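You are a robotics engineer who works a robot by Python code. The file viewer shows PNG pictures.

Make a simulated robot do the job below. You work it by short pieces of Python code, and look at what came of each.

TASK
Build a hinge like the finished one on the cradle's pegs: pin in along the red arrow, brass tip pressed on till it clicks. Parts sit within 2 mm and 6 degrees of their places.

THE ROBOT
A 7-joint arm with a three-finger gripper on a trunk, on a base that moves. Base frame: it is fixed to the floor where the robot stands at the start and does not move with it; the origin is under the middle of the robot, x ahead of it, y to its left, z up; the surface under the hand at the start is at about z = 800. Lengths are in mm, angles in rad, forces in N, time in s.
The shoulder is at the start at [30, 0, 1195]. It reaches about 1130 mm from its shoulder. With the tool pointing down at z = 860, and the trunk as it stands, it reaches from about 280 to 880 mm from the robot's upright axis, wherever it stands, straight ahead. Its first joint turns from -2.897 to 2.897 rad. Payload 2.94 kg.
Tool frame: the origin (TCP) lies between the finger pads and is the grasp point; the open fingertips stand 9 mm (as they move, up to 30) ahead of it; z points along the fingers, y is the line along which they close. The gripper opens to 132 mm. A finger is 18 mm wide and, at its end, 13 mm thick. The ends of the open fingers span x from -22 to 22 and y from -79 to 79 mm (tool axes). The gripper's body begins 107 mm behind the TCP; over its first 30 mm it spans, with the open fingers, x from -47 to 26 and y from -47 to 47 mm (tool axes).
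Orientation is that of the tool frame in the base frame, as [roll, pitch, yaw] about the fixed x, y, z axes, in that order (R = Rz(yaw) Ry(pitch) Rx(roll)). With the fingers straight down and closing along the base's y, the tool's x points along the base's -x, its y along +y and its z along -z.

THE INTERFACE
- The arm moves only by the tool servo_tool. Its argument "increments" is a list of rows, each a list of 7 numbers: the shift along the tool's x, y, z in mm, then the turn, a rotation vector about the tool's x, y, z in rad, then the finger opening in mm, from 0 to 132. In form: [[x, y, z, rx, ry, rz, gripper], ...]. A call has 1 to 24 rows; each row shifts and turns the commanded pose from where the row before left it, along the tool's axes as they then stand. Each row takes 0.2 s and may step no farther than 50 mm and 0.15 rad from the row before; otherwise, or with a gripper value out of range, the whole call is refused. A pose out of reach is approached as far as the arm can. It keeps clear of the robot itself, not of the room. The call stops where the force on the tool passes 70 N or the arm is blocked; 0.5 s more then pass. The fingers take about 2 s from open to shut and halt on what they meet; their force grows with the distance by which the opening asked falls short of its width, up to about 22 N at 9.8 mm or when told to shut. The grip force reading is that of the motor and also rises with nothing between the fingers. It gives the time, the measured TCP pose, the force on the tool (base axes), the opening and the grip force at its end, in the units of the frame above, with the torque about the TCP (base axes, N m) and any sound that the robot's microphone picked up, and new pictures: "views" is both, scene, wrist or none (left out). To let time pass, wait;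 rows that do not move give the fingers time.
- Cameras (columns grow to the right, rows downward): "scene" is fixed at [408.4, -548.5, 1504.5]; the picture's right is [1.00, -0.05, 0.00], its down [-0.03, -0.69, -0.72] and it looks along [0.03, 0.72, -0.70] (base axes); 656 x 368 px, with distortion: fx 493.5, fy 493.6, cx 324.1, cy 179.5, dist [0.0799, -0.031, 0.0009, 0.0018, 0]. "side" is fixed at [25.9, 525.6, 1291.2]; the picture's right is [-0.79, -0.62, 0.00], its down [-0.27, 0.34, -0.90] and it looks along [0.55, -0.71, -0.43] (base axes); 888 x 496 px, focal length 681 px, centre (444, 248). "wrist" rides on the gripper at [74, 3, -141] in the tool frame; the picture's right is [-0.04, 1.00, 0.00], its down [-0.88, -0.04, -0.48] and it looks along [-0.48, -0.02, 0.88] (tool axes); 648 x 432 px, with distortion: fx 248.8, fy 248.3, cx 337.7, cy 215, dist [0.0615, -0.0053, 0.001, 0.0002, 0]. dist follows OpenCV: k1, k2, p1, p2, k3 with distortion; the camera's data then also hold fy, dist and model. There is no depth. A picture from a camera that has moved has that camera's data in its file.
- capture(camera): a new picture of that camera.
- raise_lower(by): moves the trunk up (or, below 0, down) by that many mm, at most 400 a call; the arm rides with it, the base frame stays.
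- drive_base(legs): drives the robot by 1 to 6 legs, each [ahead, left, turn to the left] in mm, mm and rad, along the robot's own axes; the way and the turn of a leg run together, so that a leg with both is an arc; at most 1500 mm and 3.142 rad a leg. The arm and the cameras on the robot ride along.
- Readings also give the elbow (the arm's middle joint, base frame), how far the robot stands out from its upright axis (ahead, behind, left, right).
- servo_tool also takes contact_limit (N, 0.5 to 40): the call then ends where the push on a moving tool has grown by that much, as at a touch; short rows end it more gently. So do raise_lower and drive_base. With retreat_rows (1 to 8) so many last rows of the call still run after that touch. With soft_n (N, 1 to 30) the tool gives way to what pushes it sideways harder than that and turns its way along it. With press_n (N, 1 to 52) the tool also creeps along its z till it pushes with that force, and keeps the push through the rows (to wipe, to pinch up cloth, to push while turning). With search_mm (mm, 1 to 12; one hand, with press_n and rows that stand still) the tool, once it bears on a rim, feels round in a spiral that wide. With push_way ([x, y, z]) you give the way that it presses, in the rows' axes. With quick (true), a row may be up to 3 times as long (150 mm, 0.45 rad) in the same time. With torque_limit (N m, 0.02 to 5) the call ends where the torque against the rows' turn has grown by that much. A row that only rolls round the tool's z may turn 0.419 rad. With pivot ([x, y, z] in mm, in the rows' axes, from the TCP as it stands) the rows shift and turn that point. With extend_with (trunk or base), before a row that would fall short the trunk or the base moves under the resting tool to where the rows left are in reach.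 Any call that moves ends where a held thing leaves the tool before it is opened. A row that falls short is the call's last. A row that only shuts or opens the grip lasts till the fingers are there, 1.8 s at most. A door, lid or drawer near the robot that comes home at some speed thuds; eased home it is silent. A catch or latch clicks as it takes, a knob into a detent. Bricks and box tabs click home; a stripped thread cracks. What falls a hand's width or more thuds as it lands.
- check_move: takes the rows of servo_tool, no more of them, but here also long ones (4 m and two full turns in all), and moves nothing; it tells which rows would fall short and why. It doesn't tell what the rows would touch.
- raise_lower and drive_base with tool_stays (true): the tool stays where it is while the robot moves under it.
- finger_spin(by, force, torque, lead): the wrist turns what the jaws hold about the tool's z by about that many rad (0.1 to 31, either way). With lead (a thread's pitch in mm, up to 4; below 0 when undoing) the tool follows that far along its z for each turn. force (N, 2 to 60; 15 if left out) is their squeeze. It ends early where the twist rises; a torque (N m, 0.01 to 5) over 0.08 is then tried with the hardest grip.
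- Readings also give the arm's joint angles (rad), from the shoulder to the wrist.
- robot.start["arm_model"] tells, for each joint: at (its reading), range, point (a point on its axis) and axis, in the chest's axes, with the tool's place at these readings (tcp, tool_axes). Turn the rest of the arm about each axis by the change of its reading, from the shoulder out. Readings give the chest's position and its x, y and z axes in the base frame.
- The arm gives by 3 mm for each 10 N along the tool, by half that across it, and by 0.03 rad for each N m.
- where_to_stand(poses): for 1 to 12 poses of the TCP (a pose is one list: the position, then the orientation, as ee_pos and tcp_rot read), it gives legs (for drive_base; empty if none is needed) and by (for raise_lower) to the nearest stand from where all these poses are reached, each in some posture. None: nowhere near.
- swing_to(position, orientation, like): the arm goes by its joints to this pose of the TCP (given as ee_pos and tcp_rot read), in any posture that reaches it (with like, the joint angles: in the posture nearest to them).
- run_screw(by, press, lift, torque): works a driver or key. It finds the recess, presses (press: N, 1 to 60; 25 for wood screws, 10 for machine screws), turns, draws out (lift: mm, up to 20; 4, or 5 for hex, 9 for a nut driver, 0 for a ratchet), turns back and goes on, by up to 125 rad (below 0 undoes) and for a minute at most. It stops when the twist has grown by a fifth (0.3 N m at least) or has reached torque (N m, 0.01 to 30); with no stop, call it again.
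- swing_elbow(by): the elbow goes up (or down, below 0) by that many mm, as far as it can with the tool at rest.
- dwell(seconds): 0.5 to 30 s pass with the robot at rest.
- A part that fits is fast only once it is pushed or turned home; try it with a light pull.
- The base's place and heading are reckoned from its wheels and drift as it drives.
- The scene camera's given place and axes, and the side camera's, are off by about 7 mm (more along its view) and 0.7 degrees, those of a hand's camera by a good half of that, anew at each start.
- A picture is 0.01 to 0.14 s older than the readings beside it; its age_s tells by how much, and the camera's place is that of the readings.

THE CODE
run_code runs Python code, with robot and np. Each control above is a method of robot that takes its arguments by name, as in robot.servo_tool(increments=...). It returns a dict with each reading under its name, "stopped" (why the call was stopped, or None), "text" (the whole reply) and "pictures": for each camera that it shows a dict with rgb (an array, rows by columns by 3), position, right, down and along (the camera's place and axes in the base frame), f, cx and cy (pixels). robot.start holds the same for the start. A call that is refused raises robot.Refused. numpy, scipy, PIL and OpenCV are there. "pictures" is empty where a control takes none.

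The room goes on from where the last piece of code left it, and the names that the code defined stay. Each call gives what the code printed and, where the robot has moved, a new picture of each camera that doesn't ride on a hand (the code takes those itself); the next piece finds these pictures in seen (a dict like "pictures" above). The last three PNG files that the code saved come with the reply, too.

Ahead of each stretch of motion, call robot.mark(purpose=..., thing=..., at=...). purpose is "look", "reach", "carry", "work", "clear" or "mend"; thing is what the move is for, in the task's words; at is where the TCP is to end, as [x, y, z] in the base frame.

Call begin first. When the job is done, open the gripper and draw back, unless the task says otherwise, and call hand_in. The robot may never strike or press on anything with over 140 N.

Request:
begin()

```text
The code runs in /workdir/runs/start0.
time: 0.0
ee_pos: [496.6, 39.8, 1074.1]
tcp_rot: [-3.139, -0.003, 3.142]
wrist_force: [-0.2, 0.3, -0.7]
ft_torque: [-0.02, 0.03, -0.02]
finger_gap: 132.1
grip_force: 0.1
joint angles: [-0.084, 0.017, 0.431, 1.892, 0.0, 0.798, 0.084]
elbow: [168.8, 10.8, 1602.8]
trunk travel left (down, up): [-259.0, 281.0]
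robot x, y, heading: [-1.1, 0.7, 0.002]
stands out: [552.0, 270.0, 272.0, 270.0]
chest position: [4.8, 2.5, 1193.5]
chest axes: [[1.0, 0.0, -0.0036], [0.0, 1.0, -0.0012], [0.0036, 0.0012, 1.0]]
at 0 s; pictures: scene, side
```

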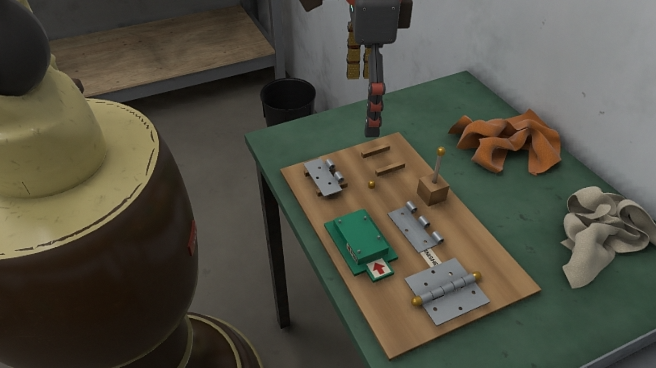

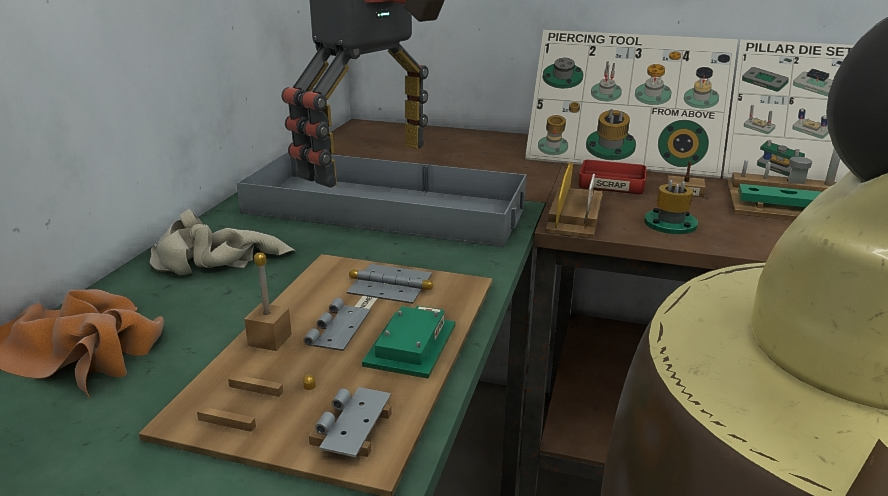

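```python
from PIL import Image
import cv2, json
print(robot.start.keys())
print(robot.start['arm_model'])
P={}
for c in ['scene','side','wrist']:
    r=robot.capture(camera=c)
    P[c]=r['pictures'][c]
    print(c,{k:v for k,v in P[c].items() if k!='rgb'})
def crop(p,box,s,name):
    a=p['rgb'] if isinstance(p,dict) else p
    im=Image.fromarray(a).crop(box)
    im=im.resize((int(im.width*s),int(im.height*s)),Image.BICUBIC)
    im.save(name)
crop(P['scene'],(270,120,550,368),5,'a.png')
crop(P['side'],(130,240,510,496),4,'b.png')
crop(P['wrist'],(0,0,648,432),2,'c.png')
```

```text
dict_keys(['stopped', 'text', 'time', 'ee_pos', 'tcp_rot', 'wrist_force', 'ft_torque', 'finger_gap', 'grip_force', 'joint angles', 'elbow', 'trunk travel left (down, up)', 'robot x, y, heading', 'stands out', 'chest position', 'chest axes', 'pictures', 'arm_model'])
{'at': [-0.0836, 0.01798, 0.43197, 1.89159, -0.00017, 0.79744, 0.0836], 'range': [[-2.86234, 2.86234], [-1.46608, 2.05949], [-0.45379, 1.65806], [0.03491, 2.56563], [-2.86234, 2.86234], [-2.00713, 2.00713], [-3.00197, 3.00197]], 'point': [[26.3, -1.2, -176.8], [25.7, -1.4, 1.2], [28.9, -1.3, 224.7], [162.4, 9.7, 408.5], [285.9, 20.1, 346.8], [487.3, 37.1, 151.9], [487.7, 37.2, 81.9]], 'axis': [[0.0036, 0.0012, -1.0], [-0.0835, 0.9965, 0.0009], [-0.0835, 0.9965, 0.0009], [-0.0835, 0.9965, 0.0009], [0.7174, 0.0607, -0.6941], [-0.0836, 0.9965, 0.0008], [0.0061, 0.0013, -1.0]], 'slides': [False, False, False, False, False, False, False], 'tcp': [489.0, 37.5, -116.1], 'tool_axes': [[-1.0, -0.0001, -0.0061], [-0.0001, 1.0, 0.0013], [0.0061, 0.0013, -1.0]]}
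scene {'position': array([ 408.4, -548.5, 1504.5]), 'right': array([ 0.9989, -0.0479,  0.    ]), 'down': array([-0.0333, -0.6945, -0.7187]), 'along': array([ 0.0345,  0.7179, -0.6953]), 'f': 493.5, 'cx': 324.1, 'cy': 179.5, 'fy': 493.6, 'dist': array([ 0.0799, -0.031 ,  0.0009,  0.0018,  0.    ]), 'model': 'radial', 'age_s': 0.037}
side {'position': array([  25.9,  525.6, 1291.2]), 'right': array([-0.7883, -0.6153,  0.    ]), 'down': array([-0.267 ,  0.3421, -0.9009]), 'along': array([ 0.5543, -0.7102, -0.434 ]), 'f': 681.4, 'cx': 444.0, 'cy': 248.0, 'age_s': 0.047}
wrist {'position': array([ 422.9,   43.4, 1213.7]), 'right': array([ 0.0422,  0.9991, -0.0016]), 'down': array([ 0.8788, -0.0363,  0.4759]), 'along': array([ 0.4754, -0.0215, -0.8795]), 'f': 248.8, 'cx': 337.7, 'cy': 215.0, 'fy': 248.3, 'dist': array([ 0.0615, -0.0053,  0.001 ,  0.0002,  0.    ]), 'model': 'radial', 'age_s': 0.022}
at 0 s; pictures: a.png, b.png, c.png
```

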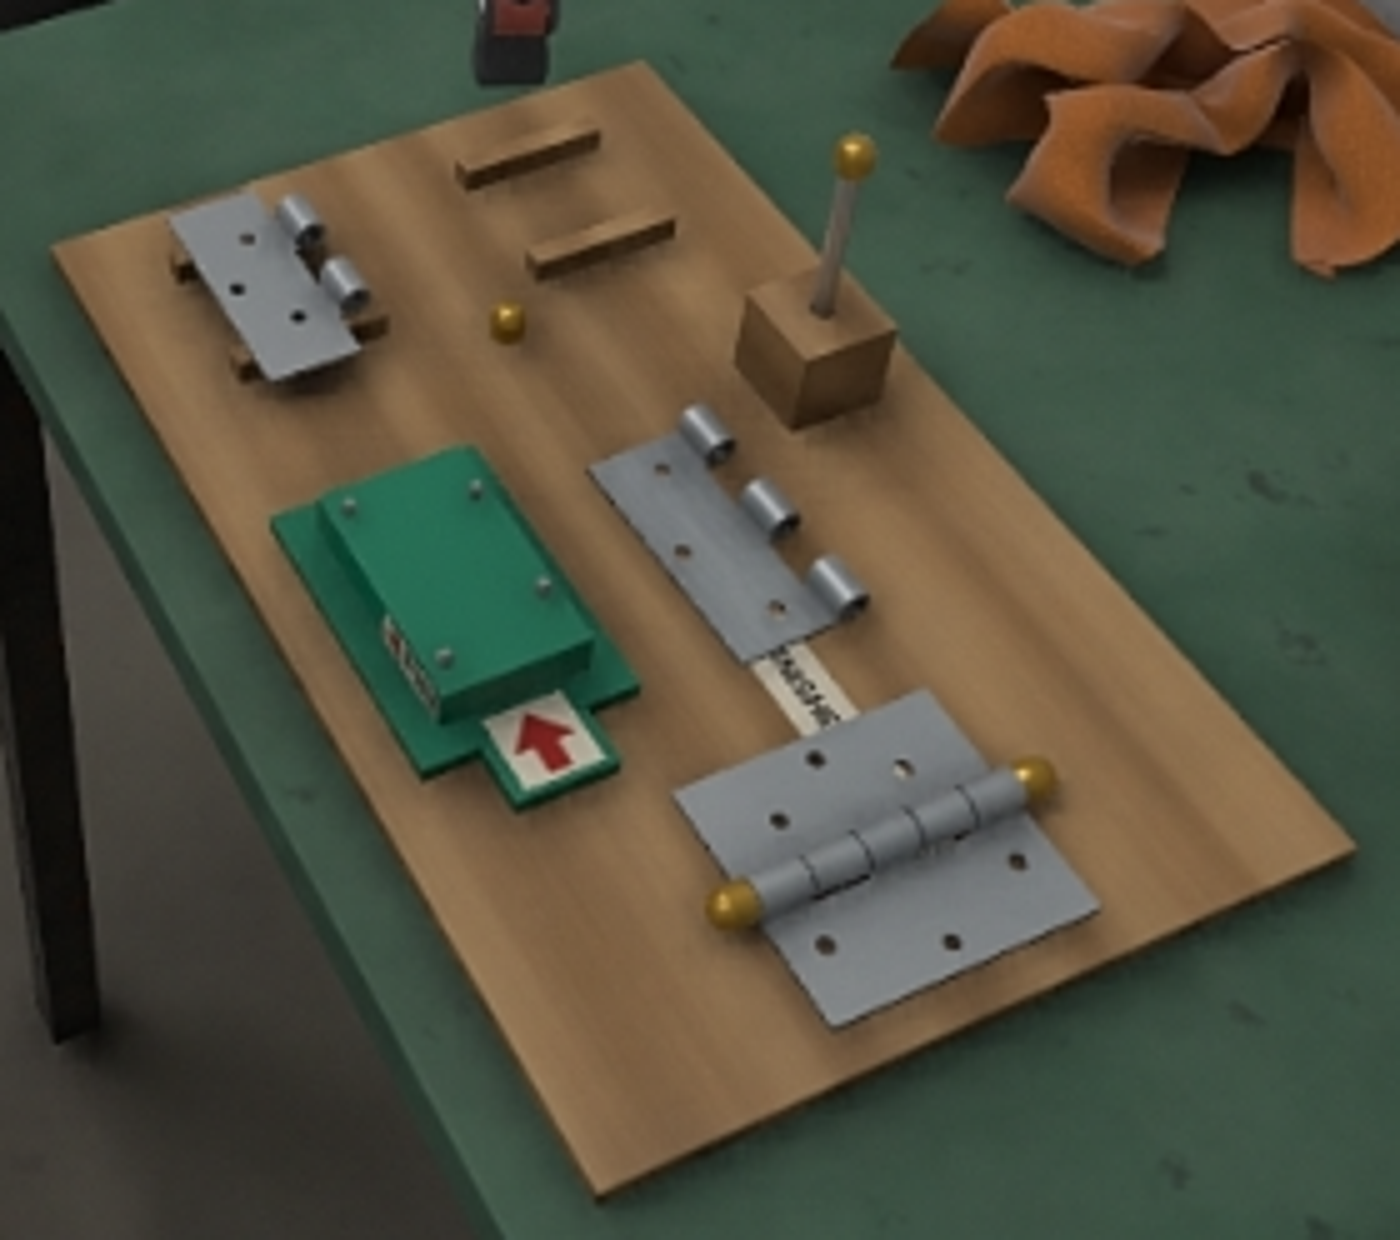

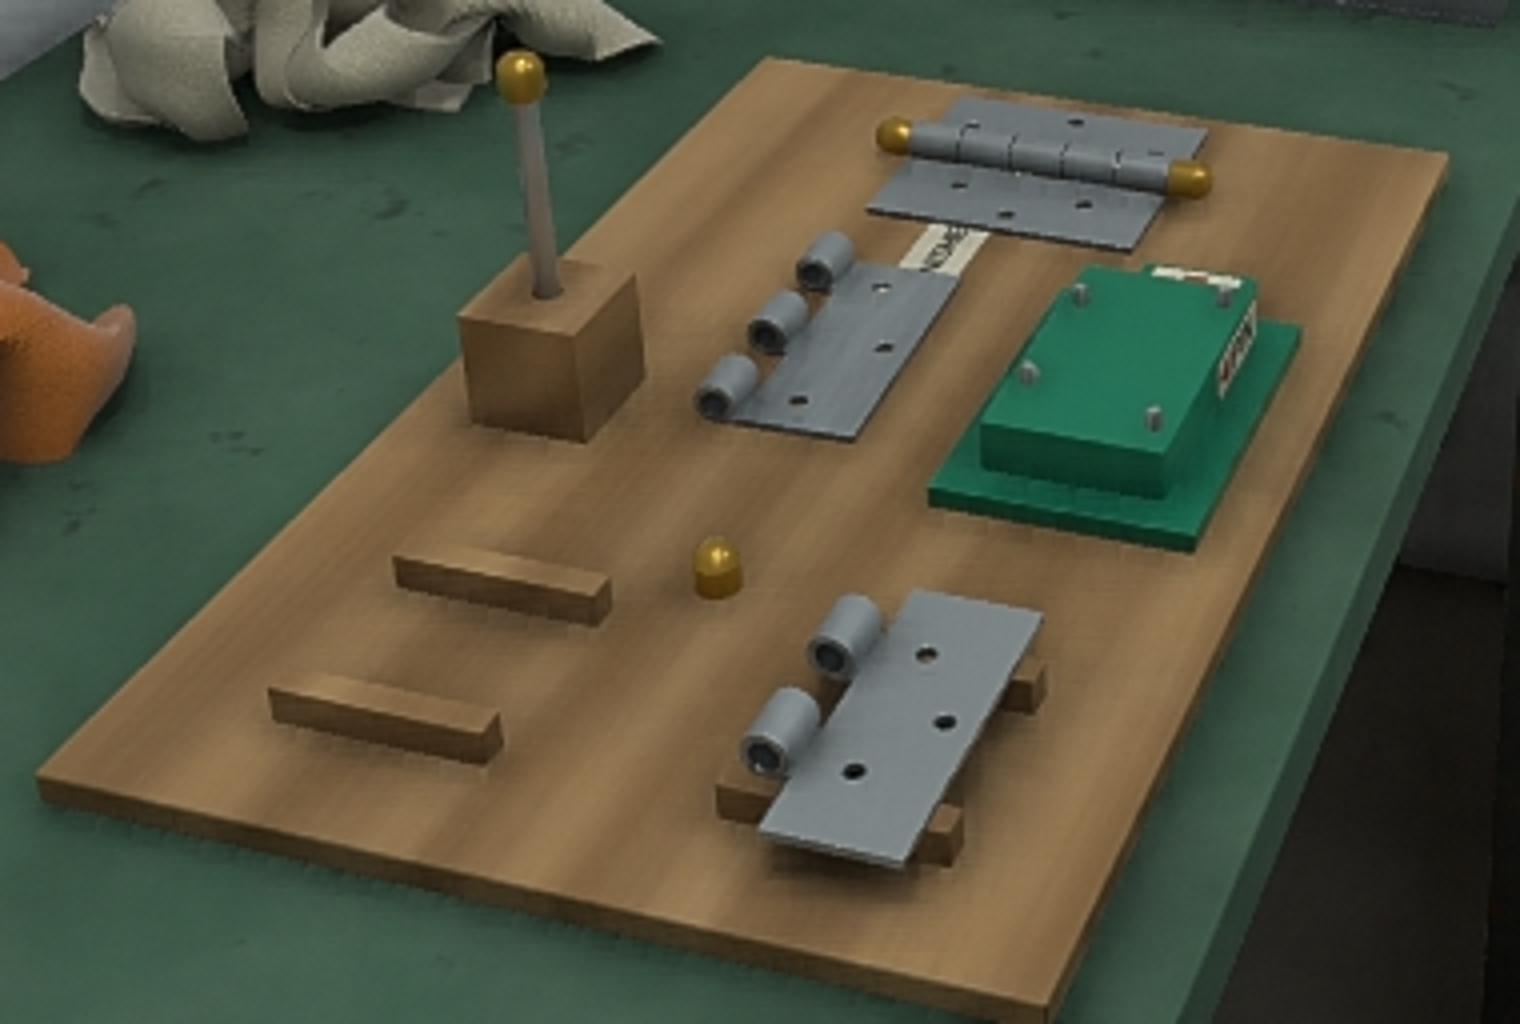

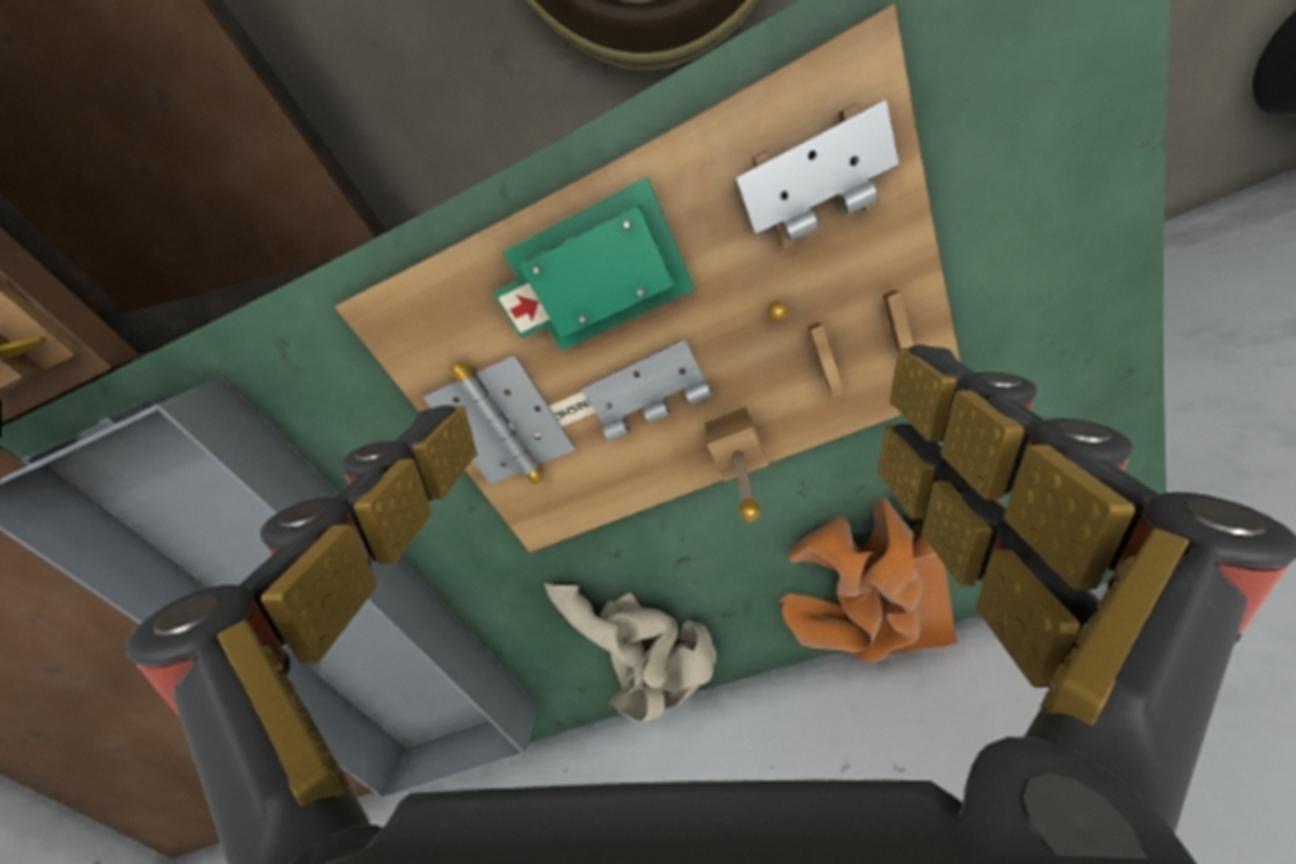

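```python
def cap(c,n=8):
    ps=[robot.capture(camera=c)['pictures'][c] for i in range(n)]
    p=dict(ps[-1]); a=np.mean([q['rgb'].astype(float) for q in ps],0)
    p['f32']=a; p['rgb']=np.clip(a+.5,0,255).astype(np.uint8)
    p['sd']=np.std([q['rgb'].astype(float) for q in ps],0).mean()
    return p
P0={c:cap(c) for c in ['scene','side','wrist']}
print({c:P0[c]['sd'] for c in P0})
from PIL import ImageDraw
def zoom(p,box,s,name,pts=None,grid=10,lines=None,gamma=1.0):
    a=p['rgb'] if isinstance(p,dict) else p
    if gamma!=1: a=(255*(a/255.)**gamma).astype(np.uint8)
    im=Image.fromarray(a).crop(box)
    im=im.resize((int(im.width*s),int(im.height*s)),Image.LANCZOS)
    d=ImageDraw.Draw(im)
    T=lambda u,v:((u-box[0]+.5)*s,(v-box[1]+.5)*s)
    if grid:
        for u in range((box[0]//grid+1)*grid,box[2],grid):
            x,_=T(u,0); d.line([(x,0),(x,8)],fill=(255,255,0)); d.text((x+2,8),str(u),fill=(255,255,0))
        for v in range((box[1]//grid+1)*grid,box[3],grid):
            _,y=T(0,v); d.line([(0,y),(8,y)],fill=(255,255,0)); d.text((10,y-5),str(v),fill=(255,255,0))
    if pts is not None:
        for u,v in pts:
            x,y=T(u,v); d.line([(x-5,y),(x+5,y)],fill=(255,0,0)); d.line([(x,y-5),(x,y+5)],fill=(255,0,0))
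    if lines is not None:
        for L in lines:
            d.line([T(*q) for q in L],fill=(255,0,255))
    im.save(name)
    return im
zoom(P0['wrist'],(205,80,365,250),8,'a.png')
zoom(P0['wrist'],(340,40,480,270),6,'b.png')
zoom(P0['side'],(295,255,465,385),8,'c.png')
```

```text
{'scene': np.float64(0.6903839321198836), 'side': np.float64(0.7060201641259451), 'wrist': np.float64(6.5852119359513335)}
at 0 s; pictures: a.png, b.png, c.png
```

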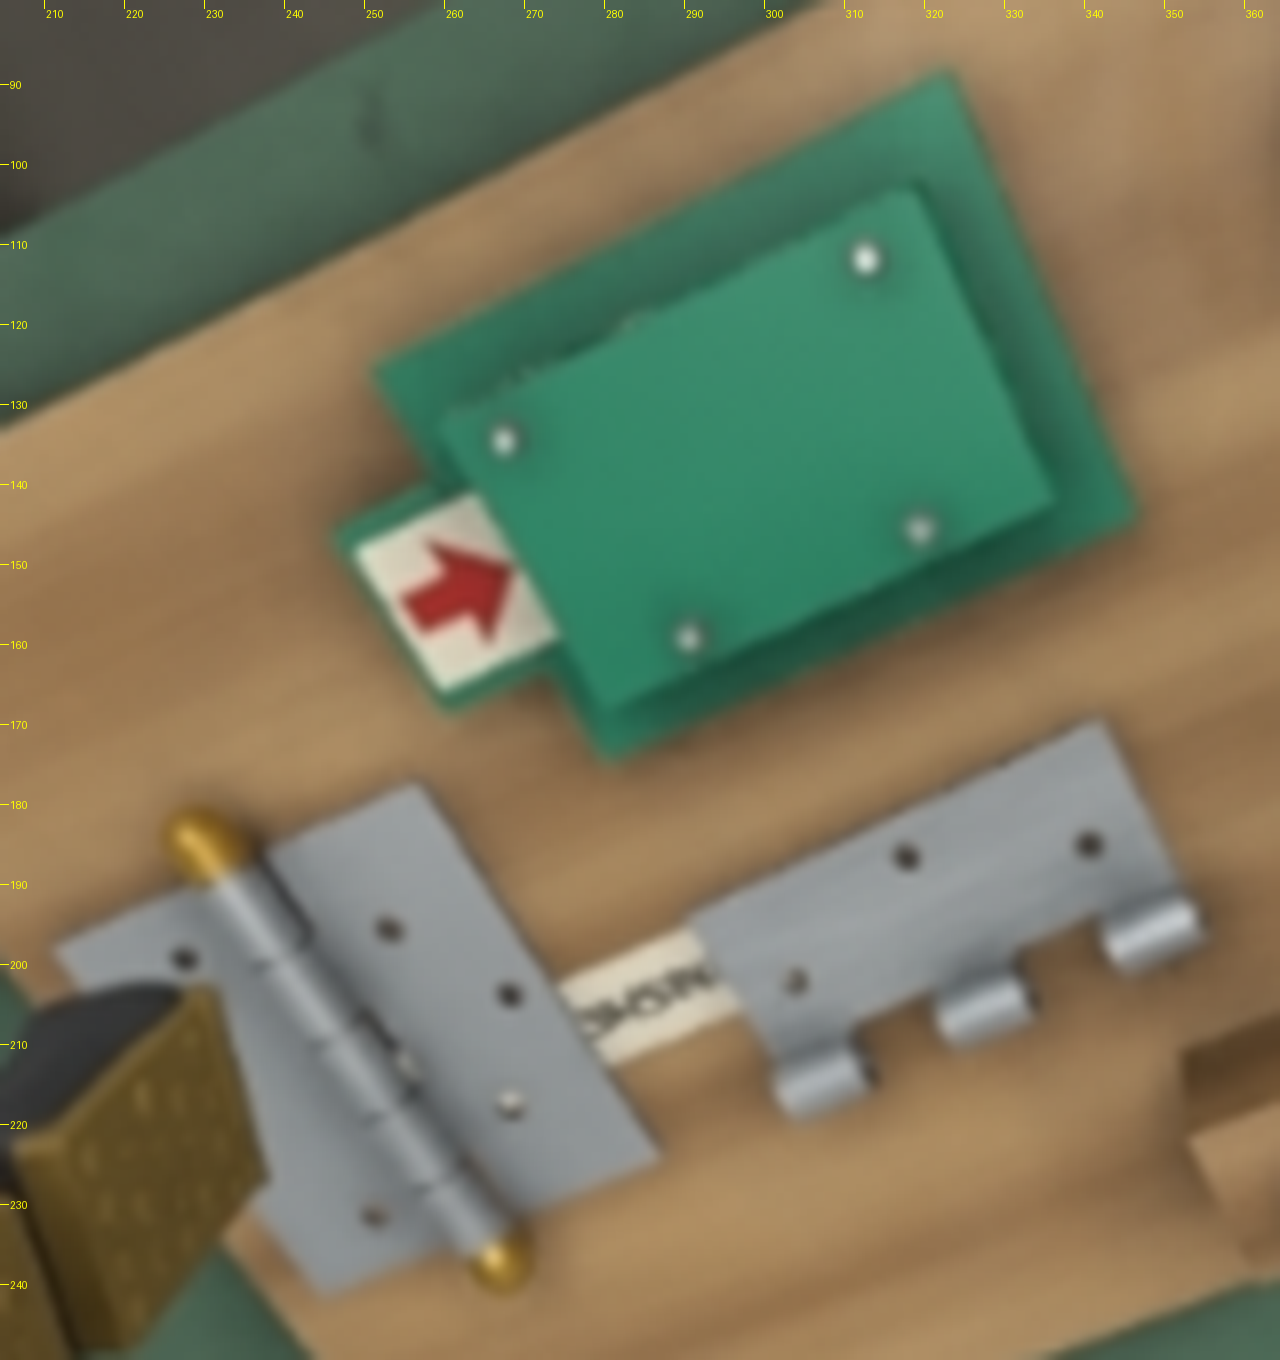

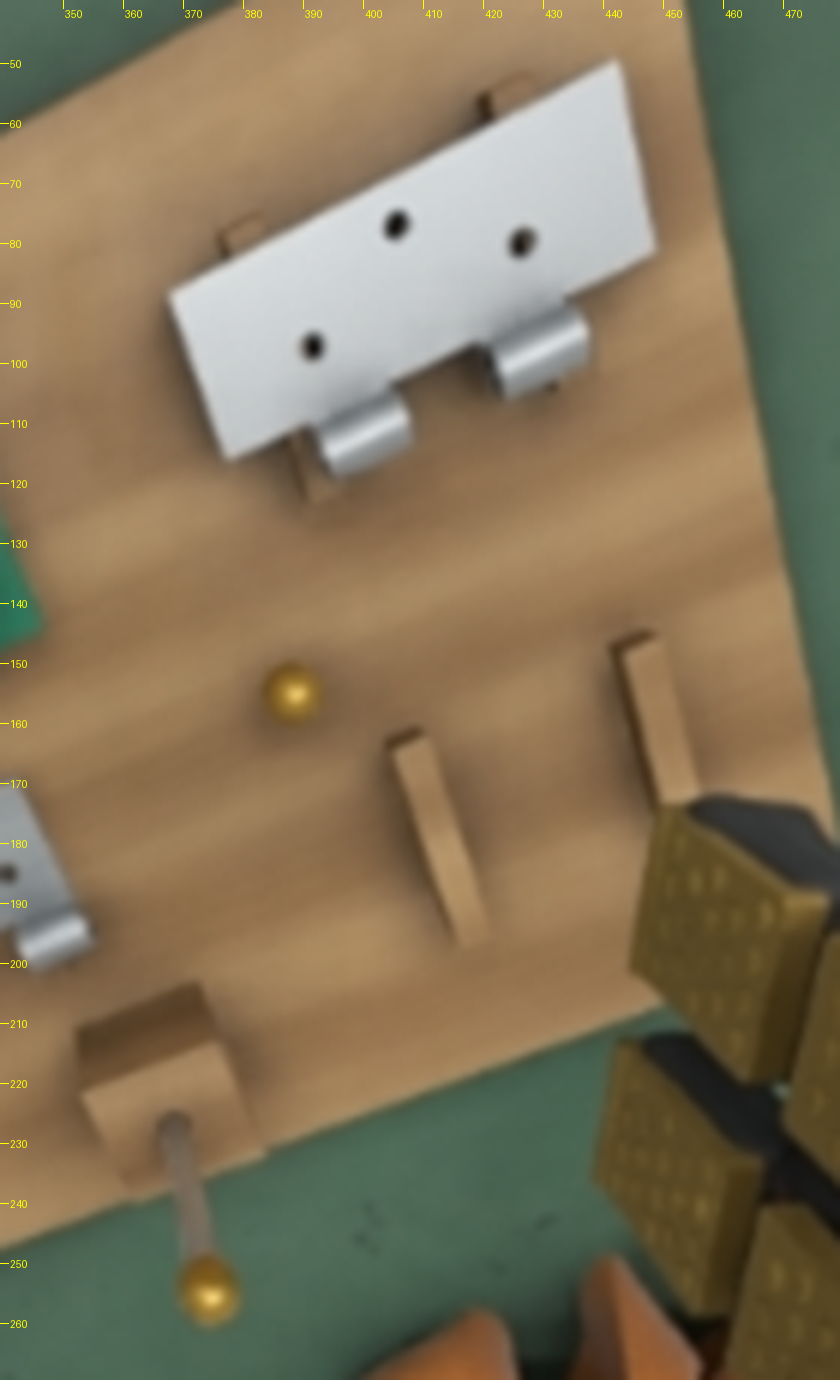

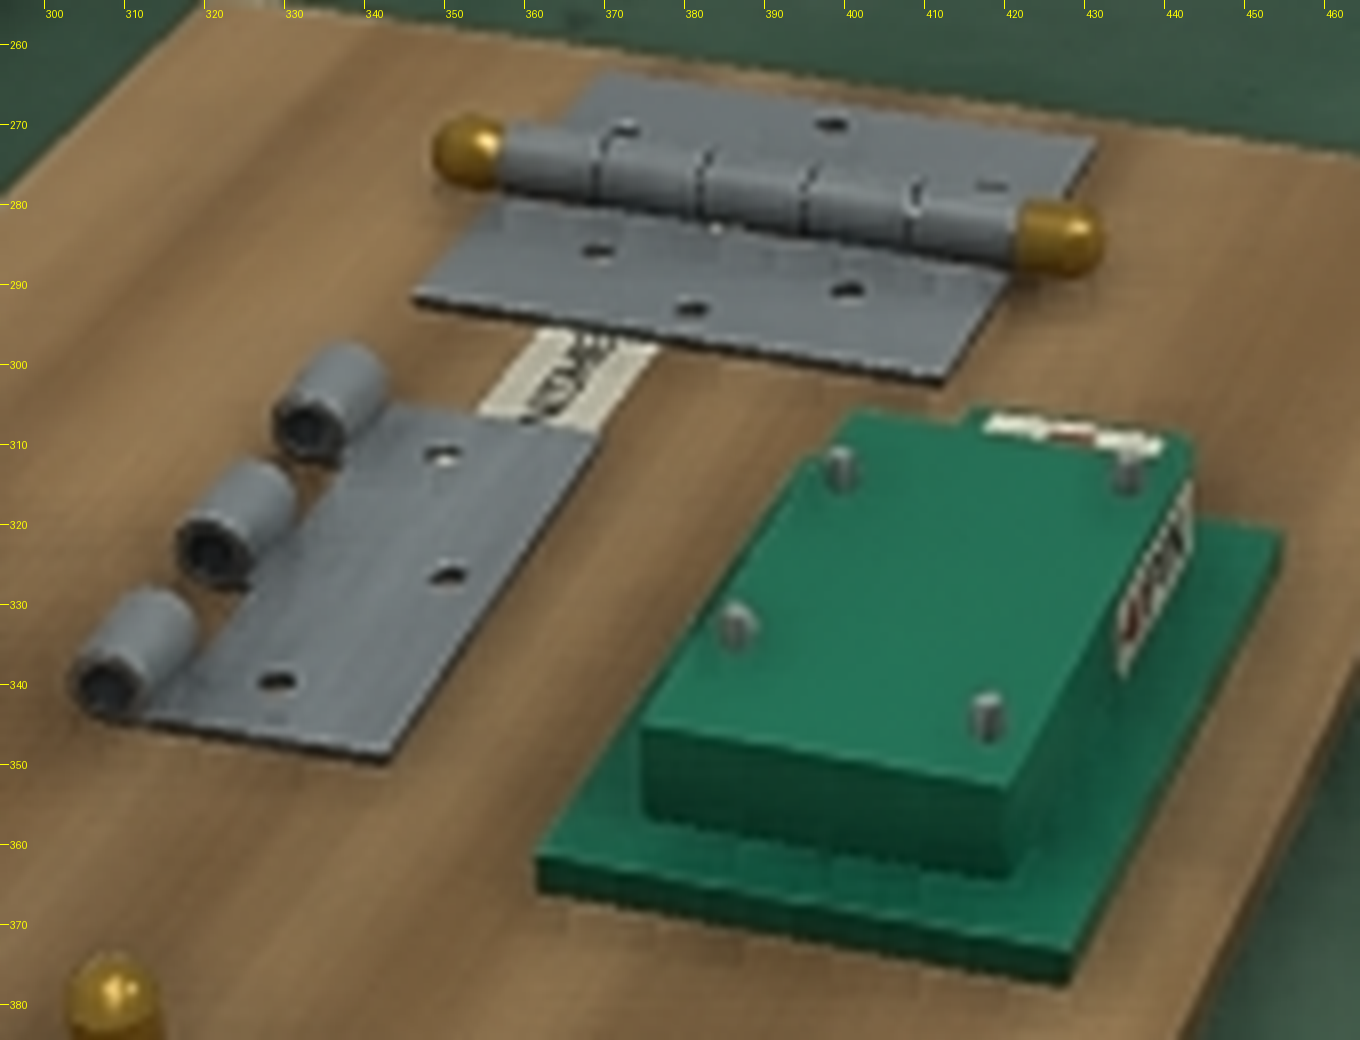

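```python
zoom(P0['scene'],(315,195,500,335),8,'a.png')
zoom(P0['scene'],(275,125,460,215),8,'b.png')
zoom(P0['side'],(235,365,410,496),8,'c.png')
```

```text
at 0 s; pictures: a.png, b.png, c.png
```

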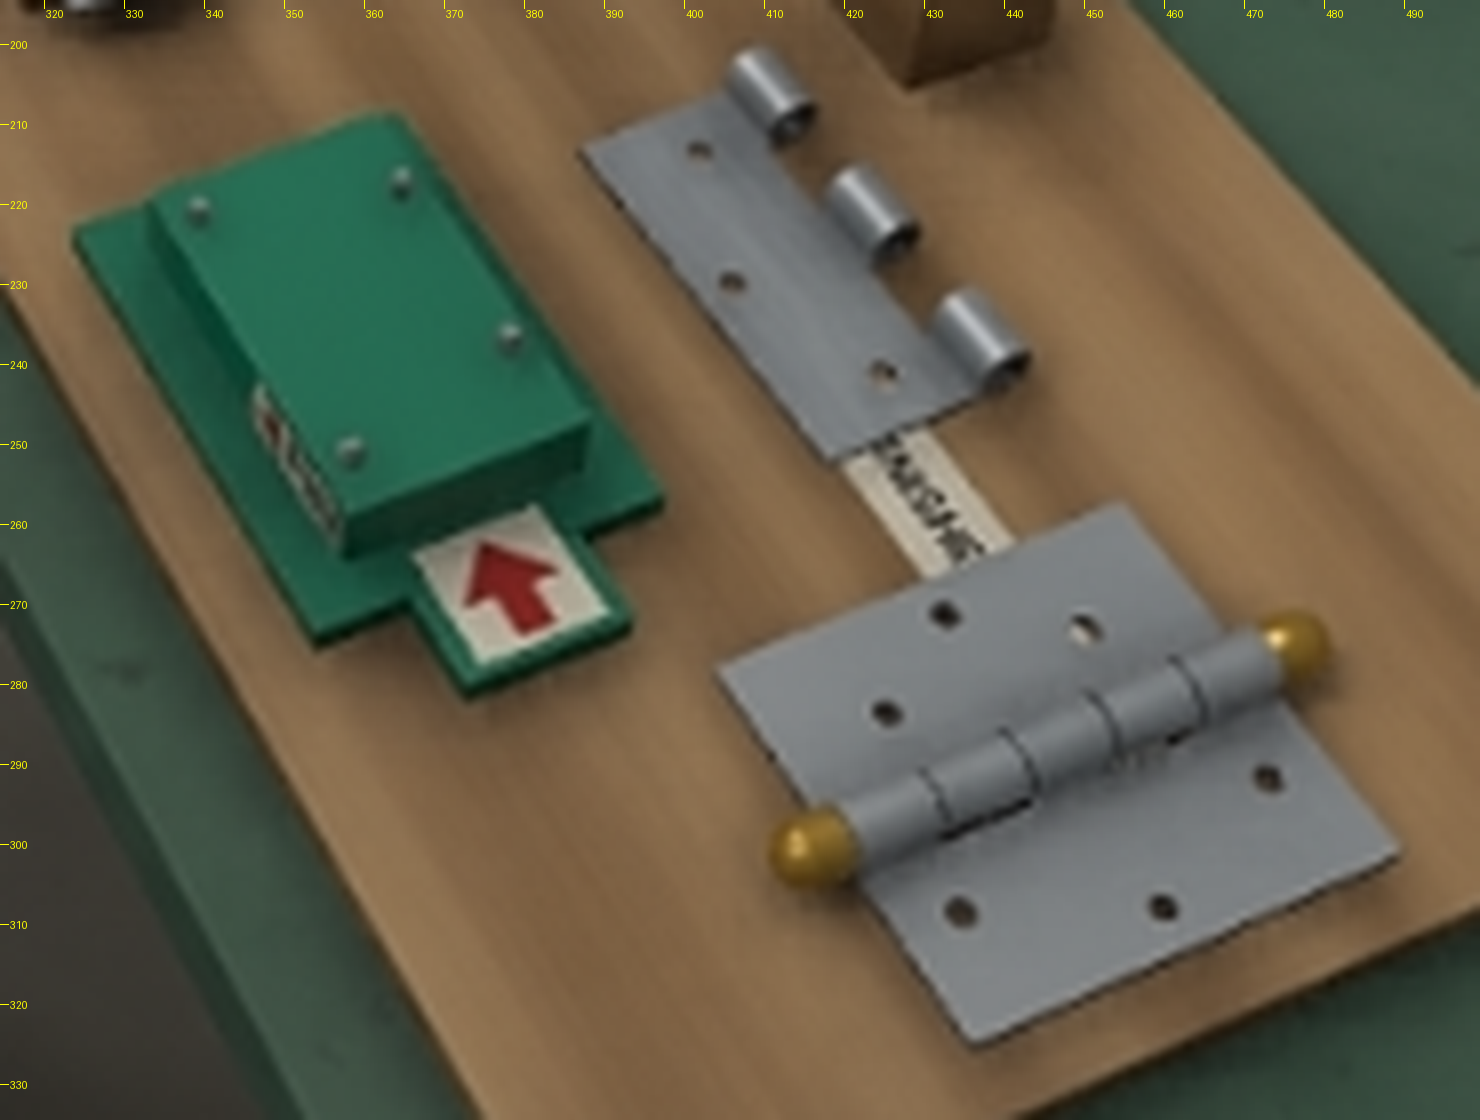

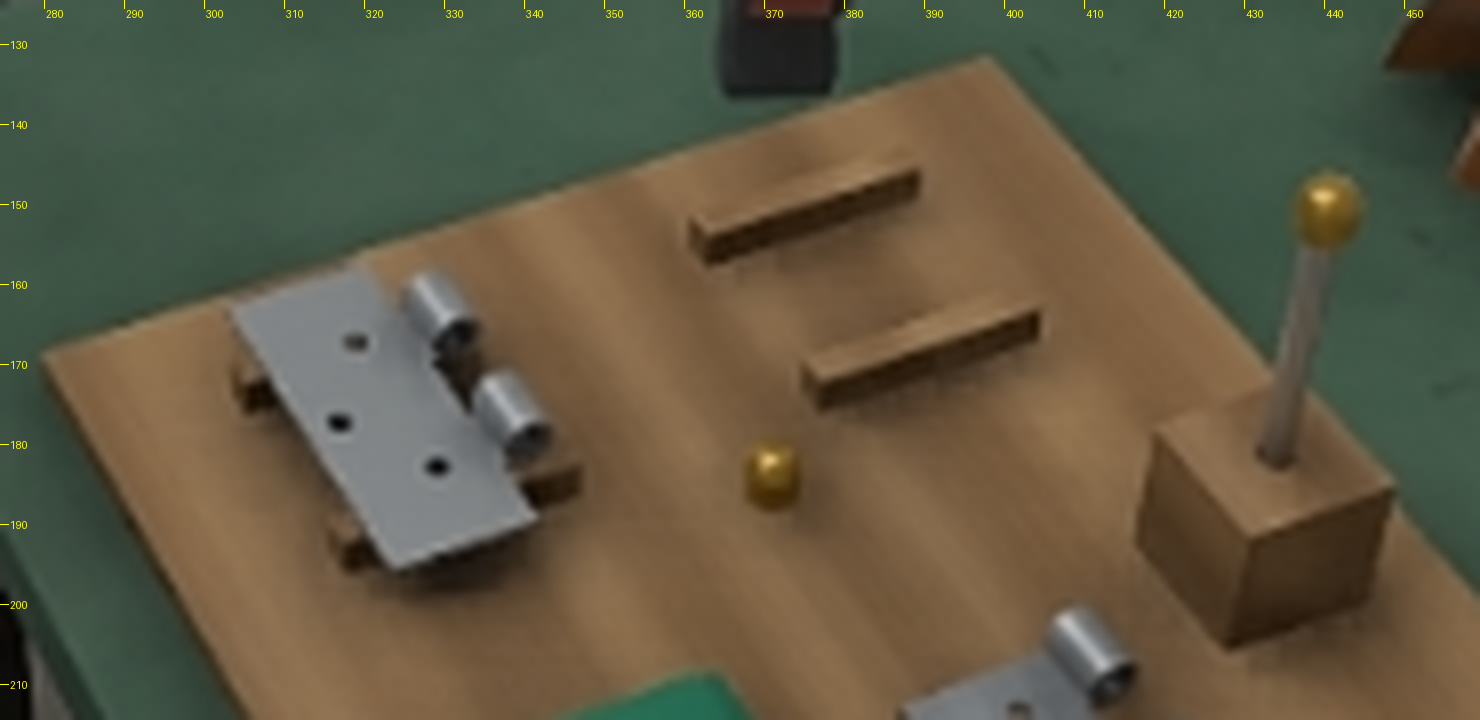

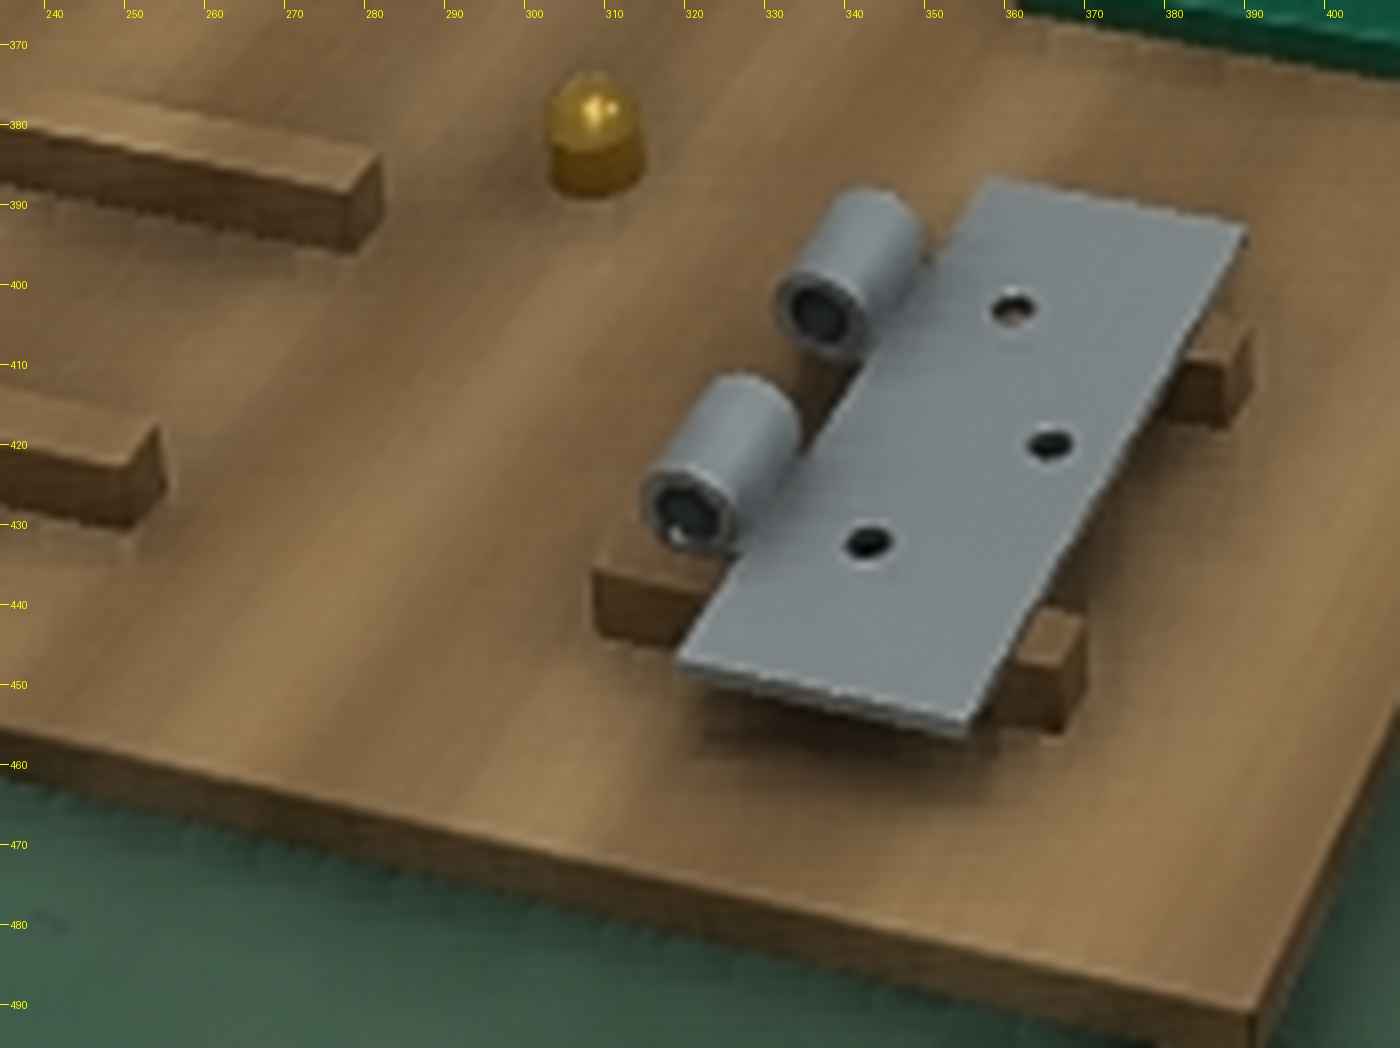

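```python
zoom(P0['side'],(130,240,330,450),6,'a.png')
zoom(P0['side'],(270,0,460,200),6,'b.png')
zoom(P0['scene'],(320,0,430,145),8,'c.png')
```

```text
at 0 s; pictures: a.png, b.png, c.png
```

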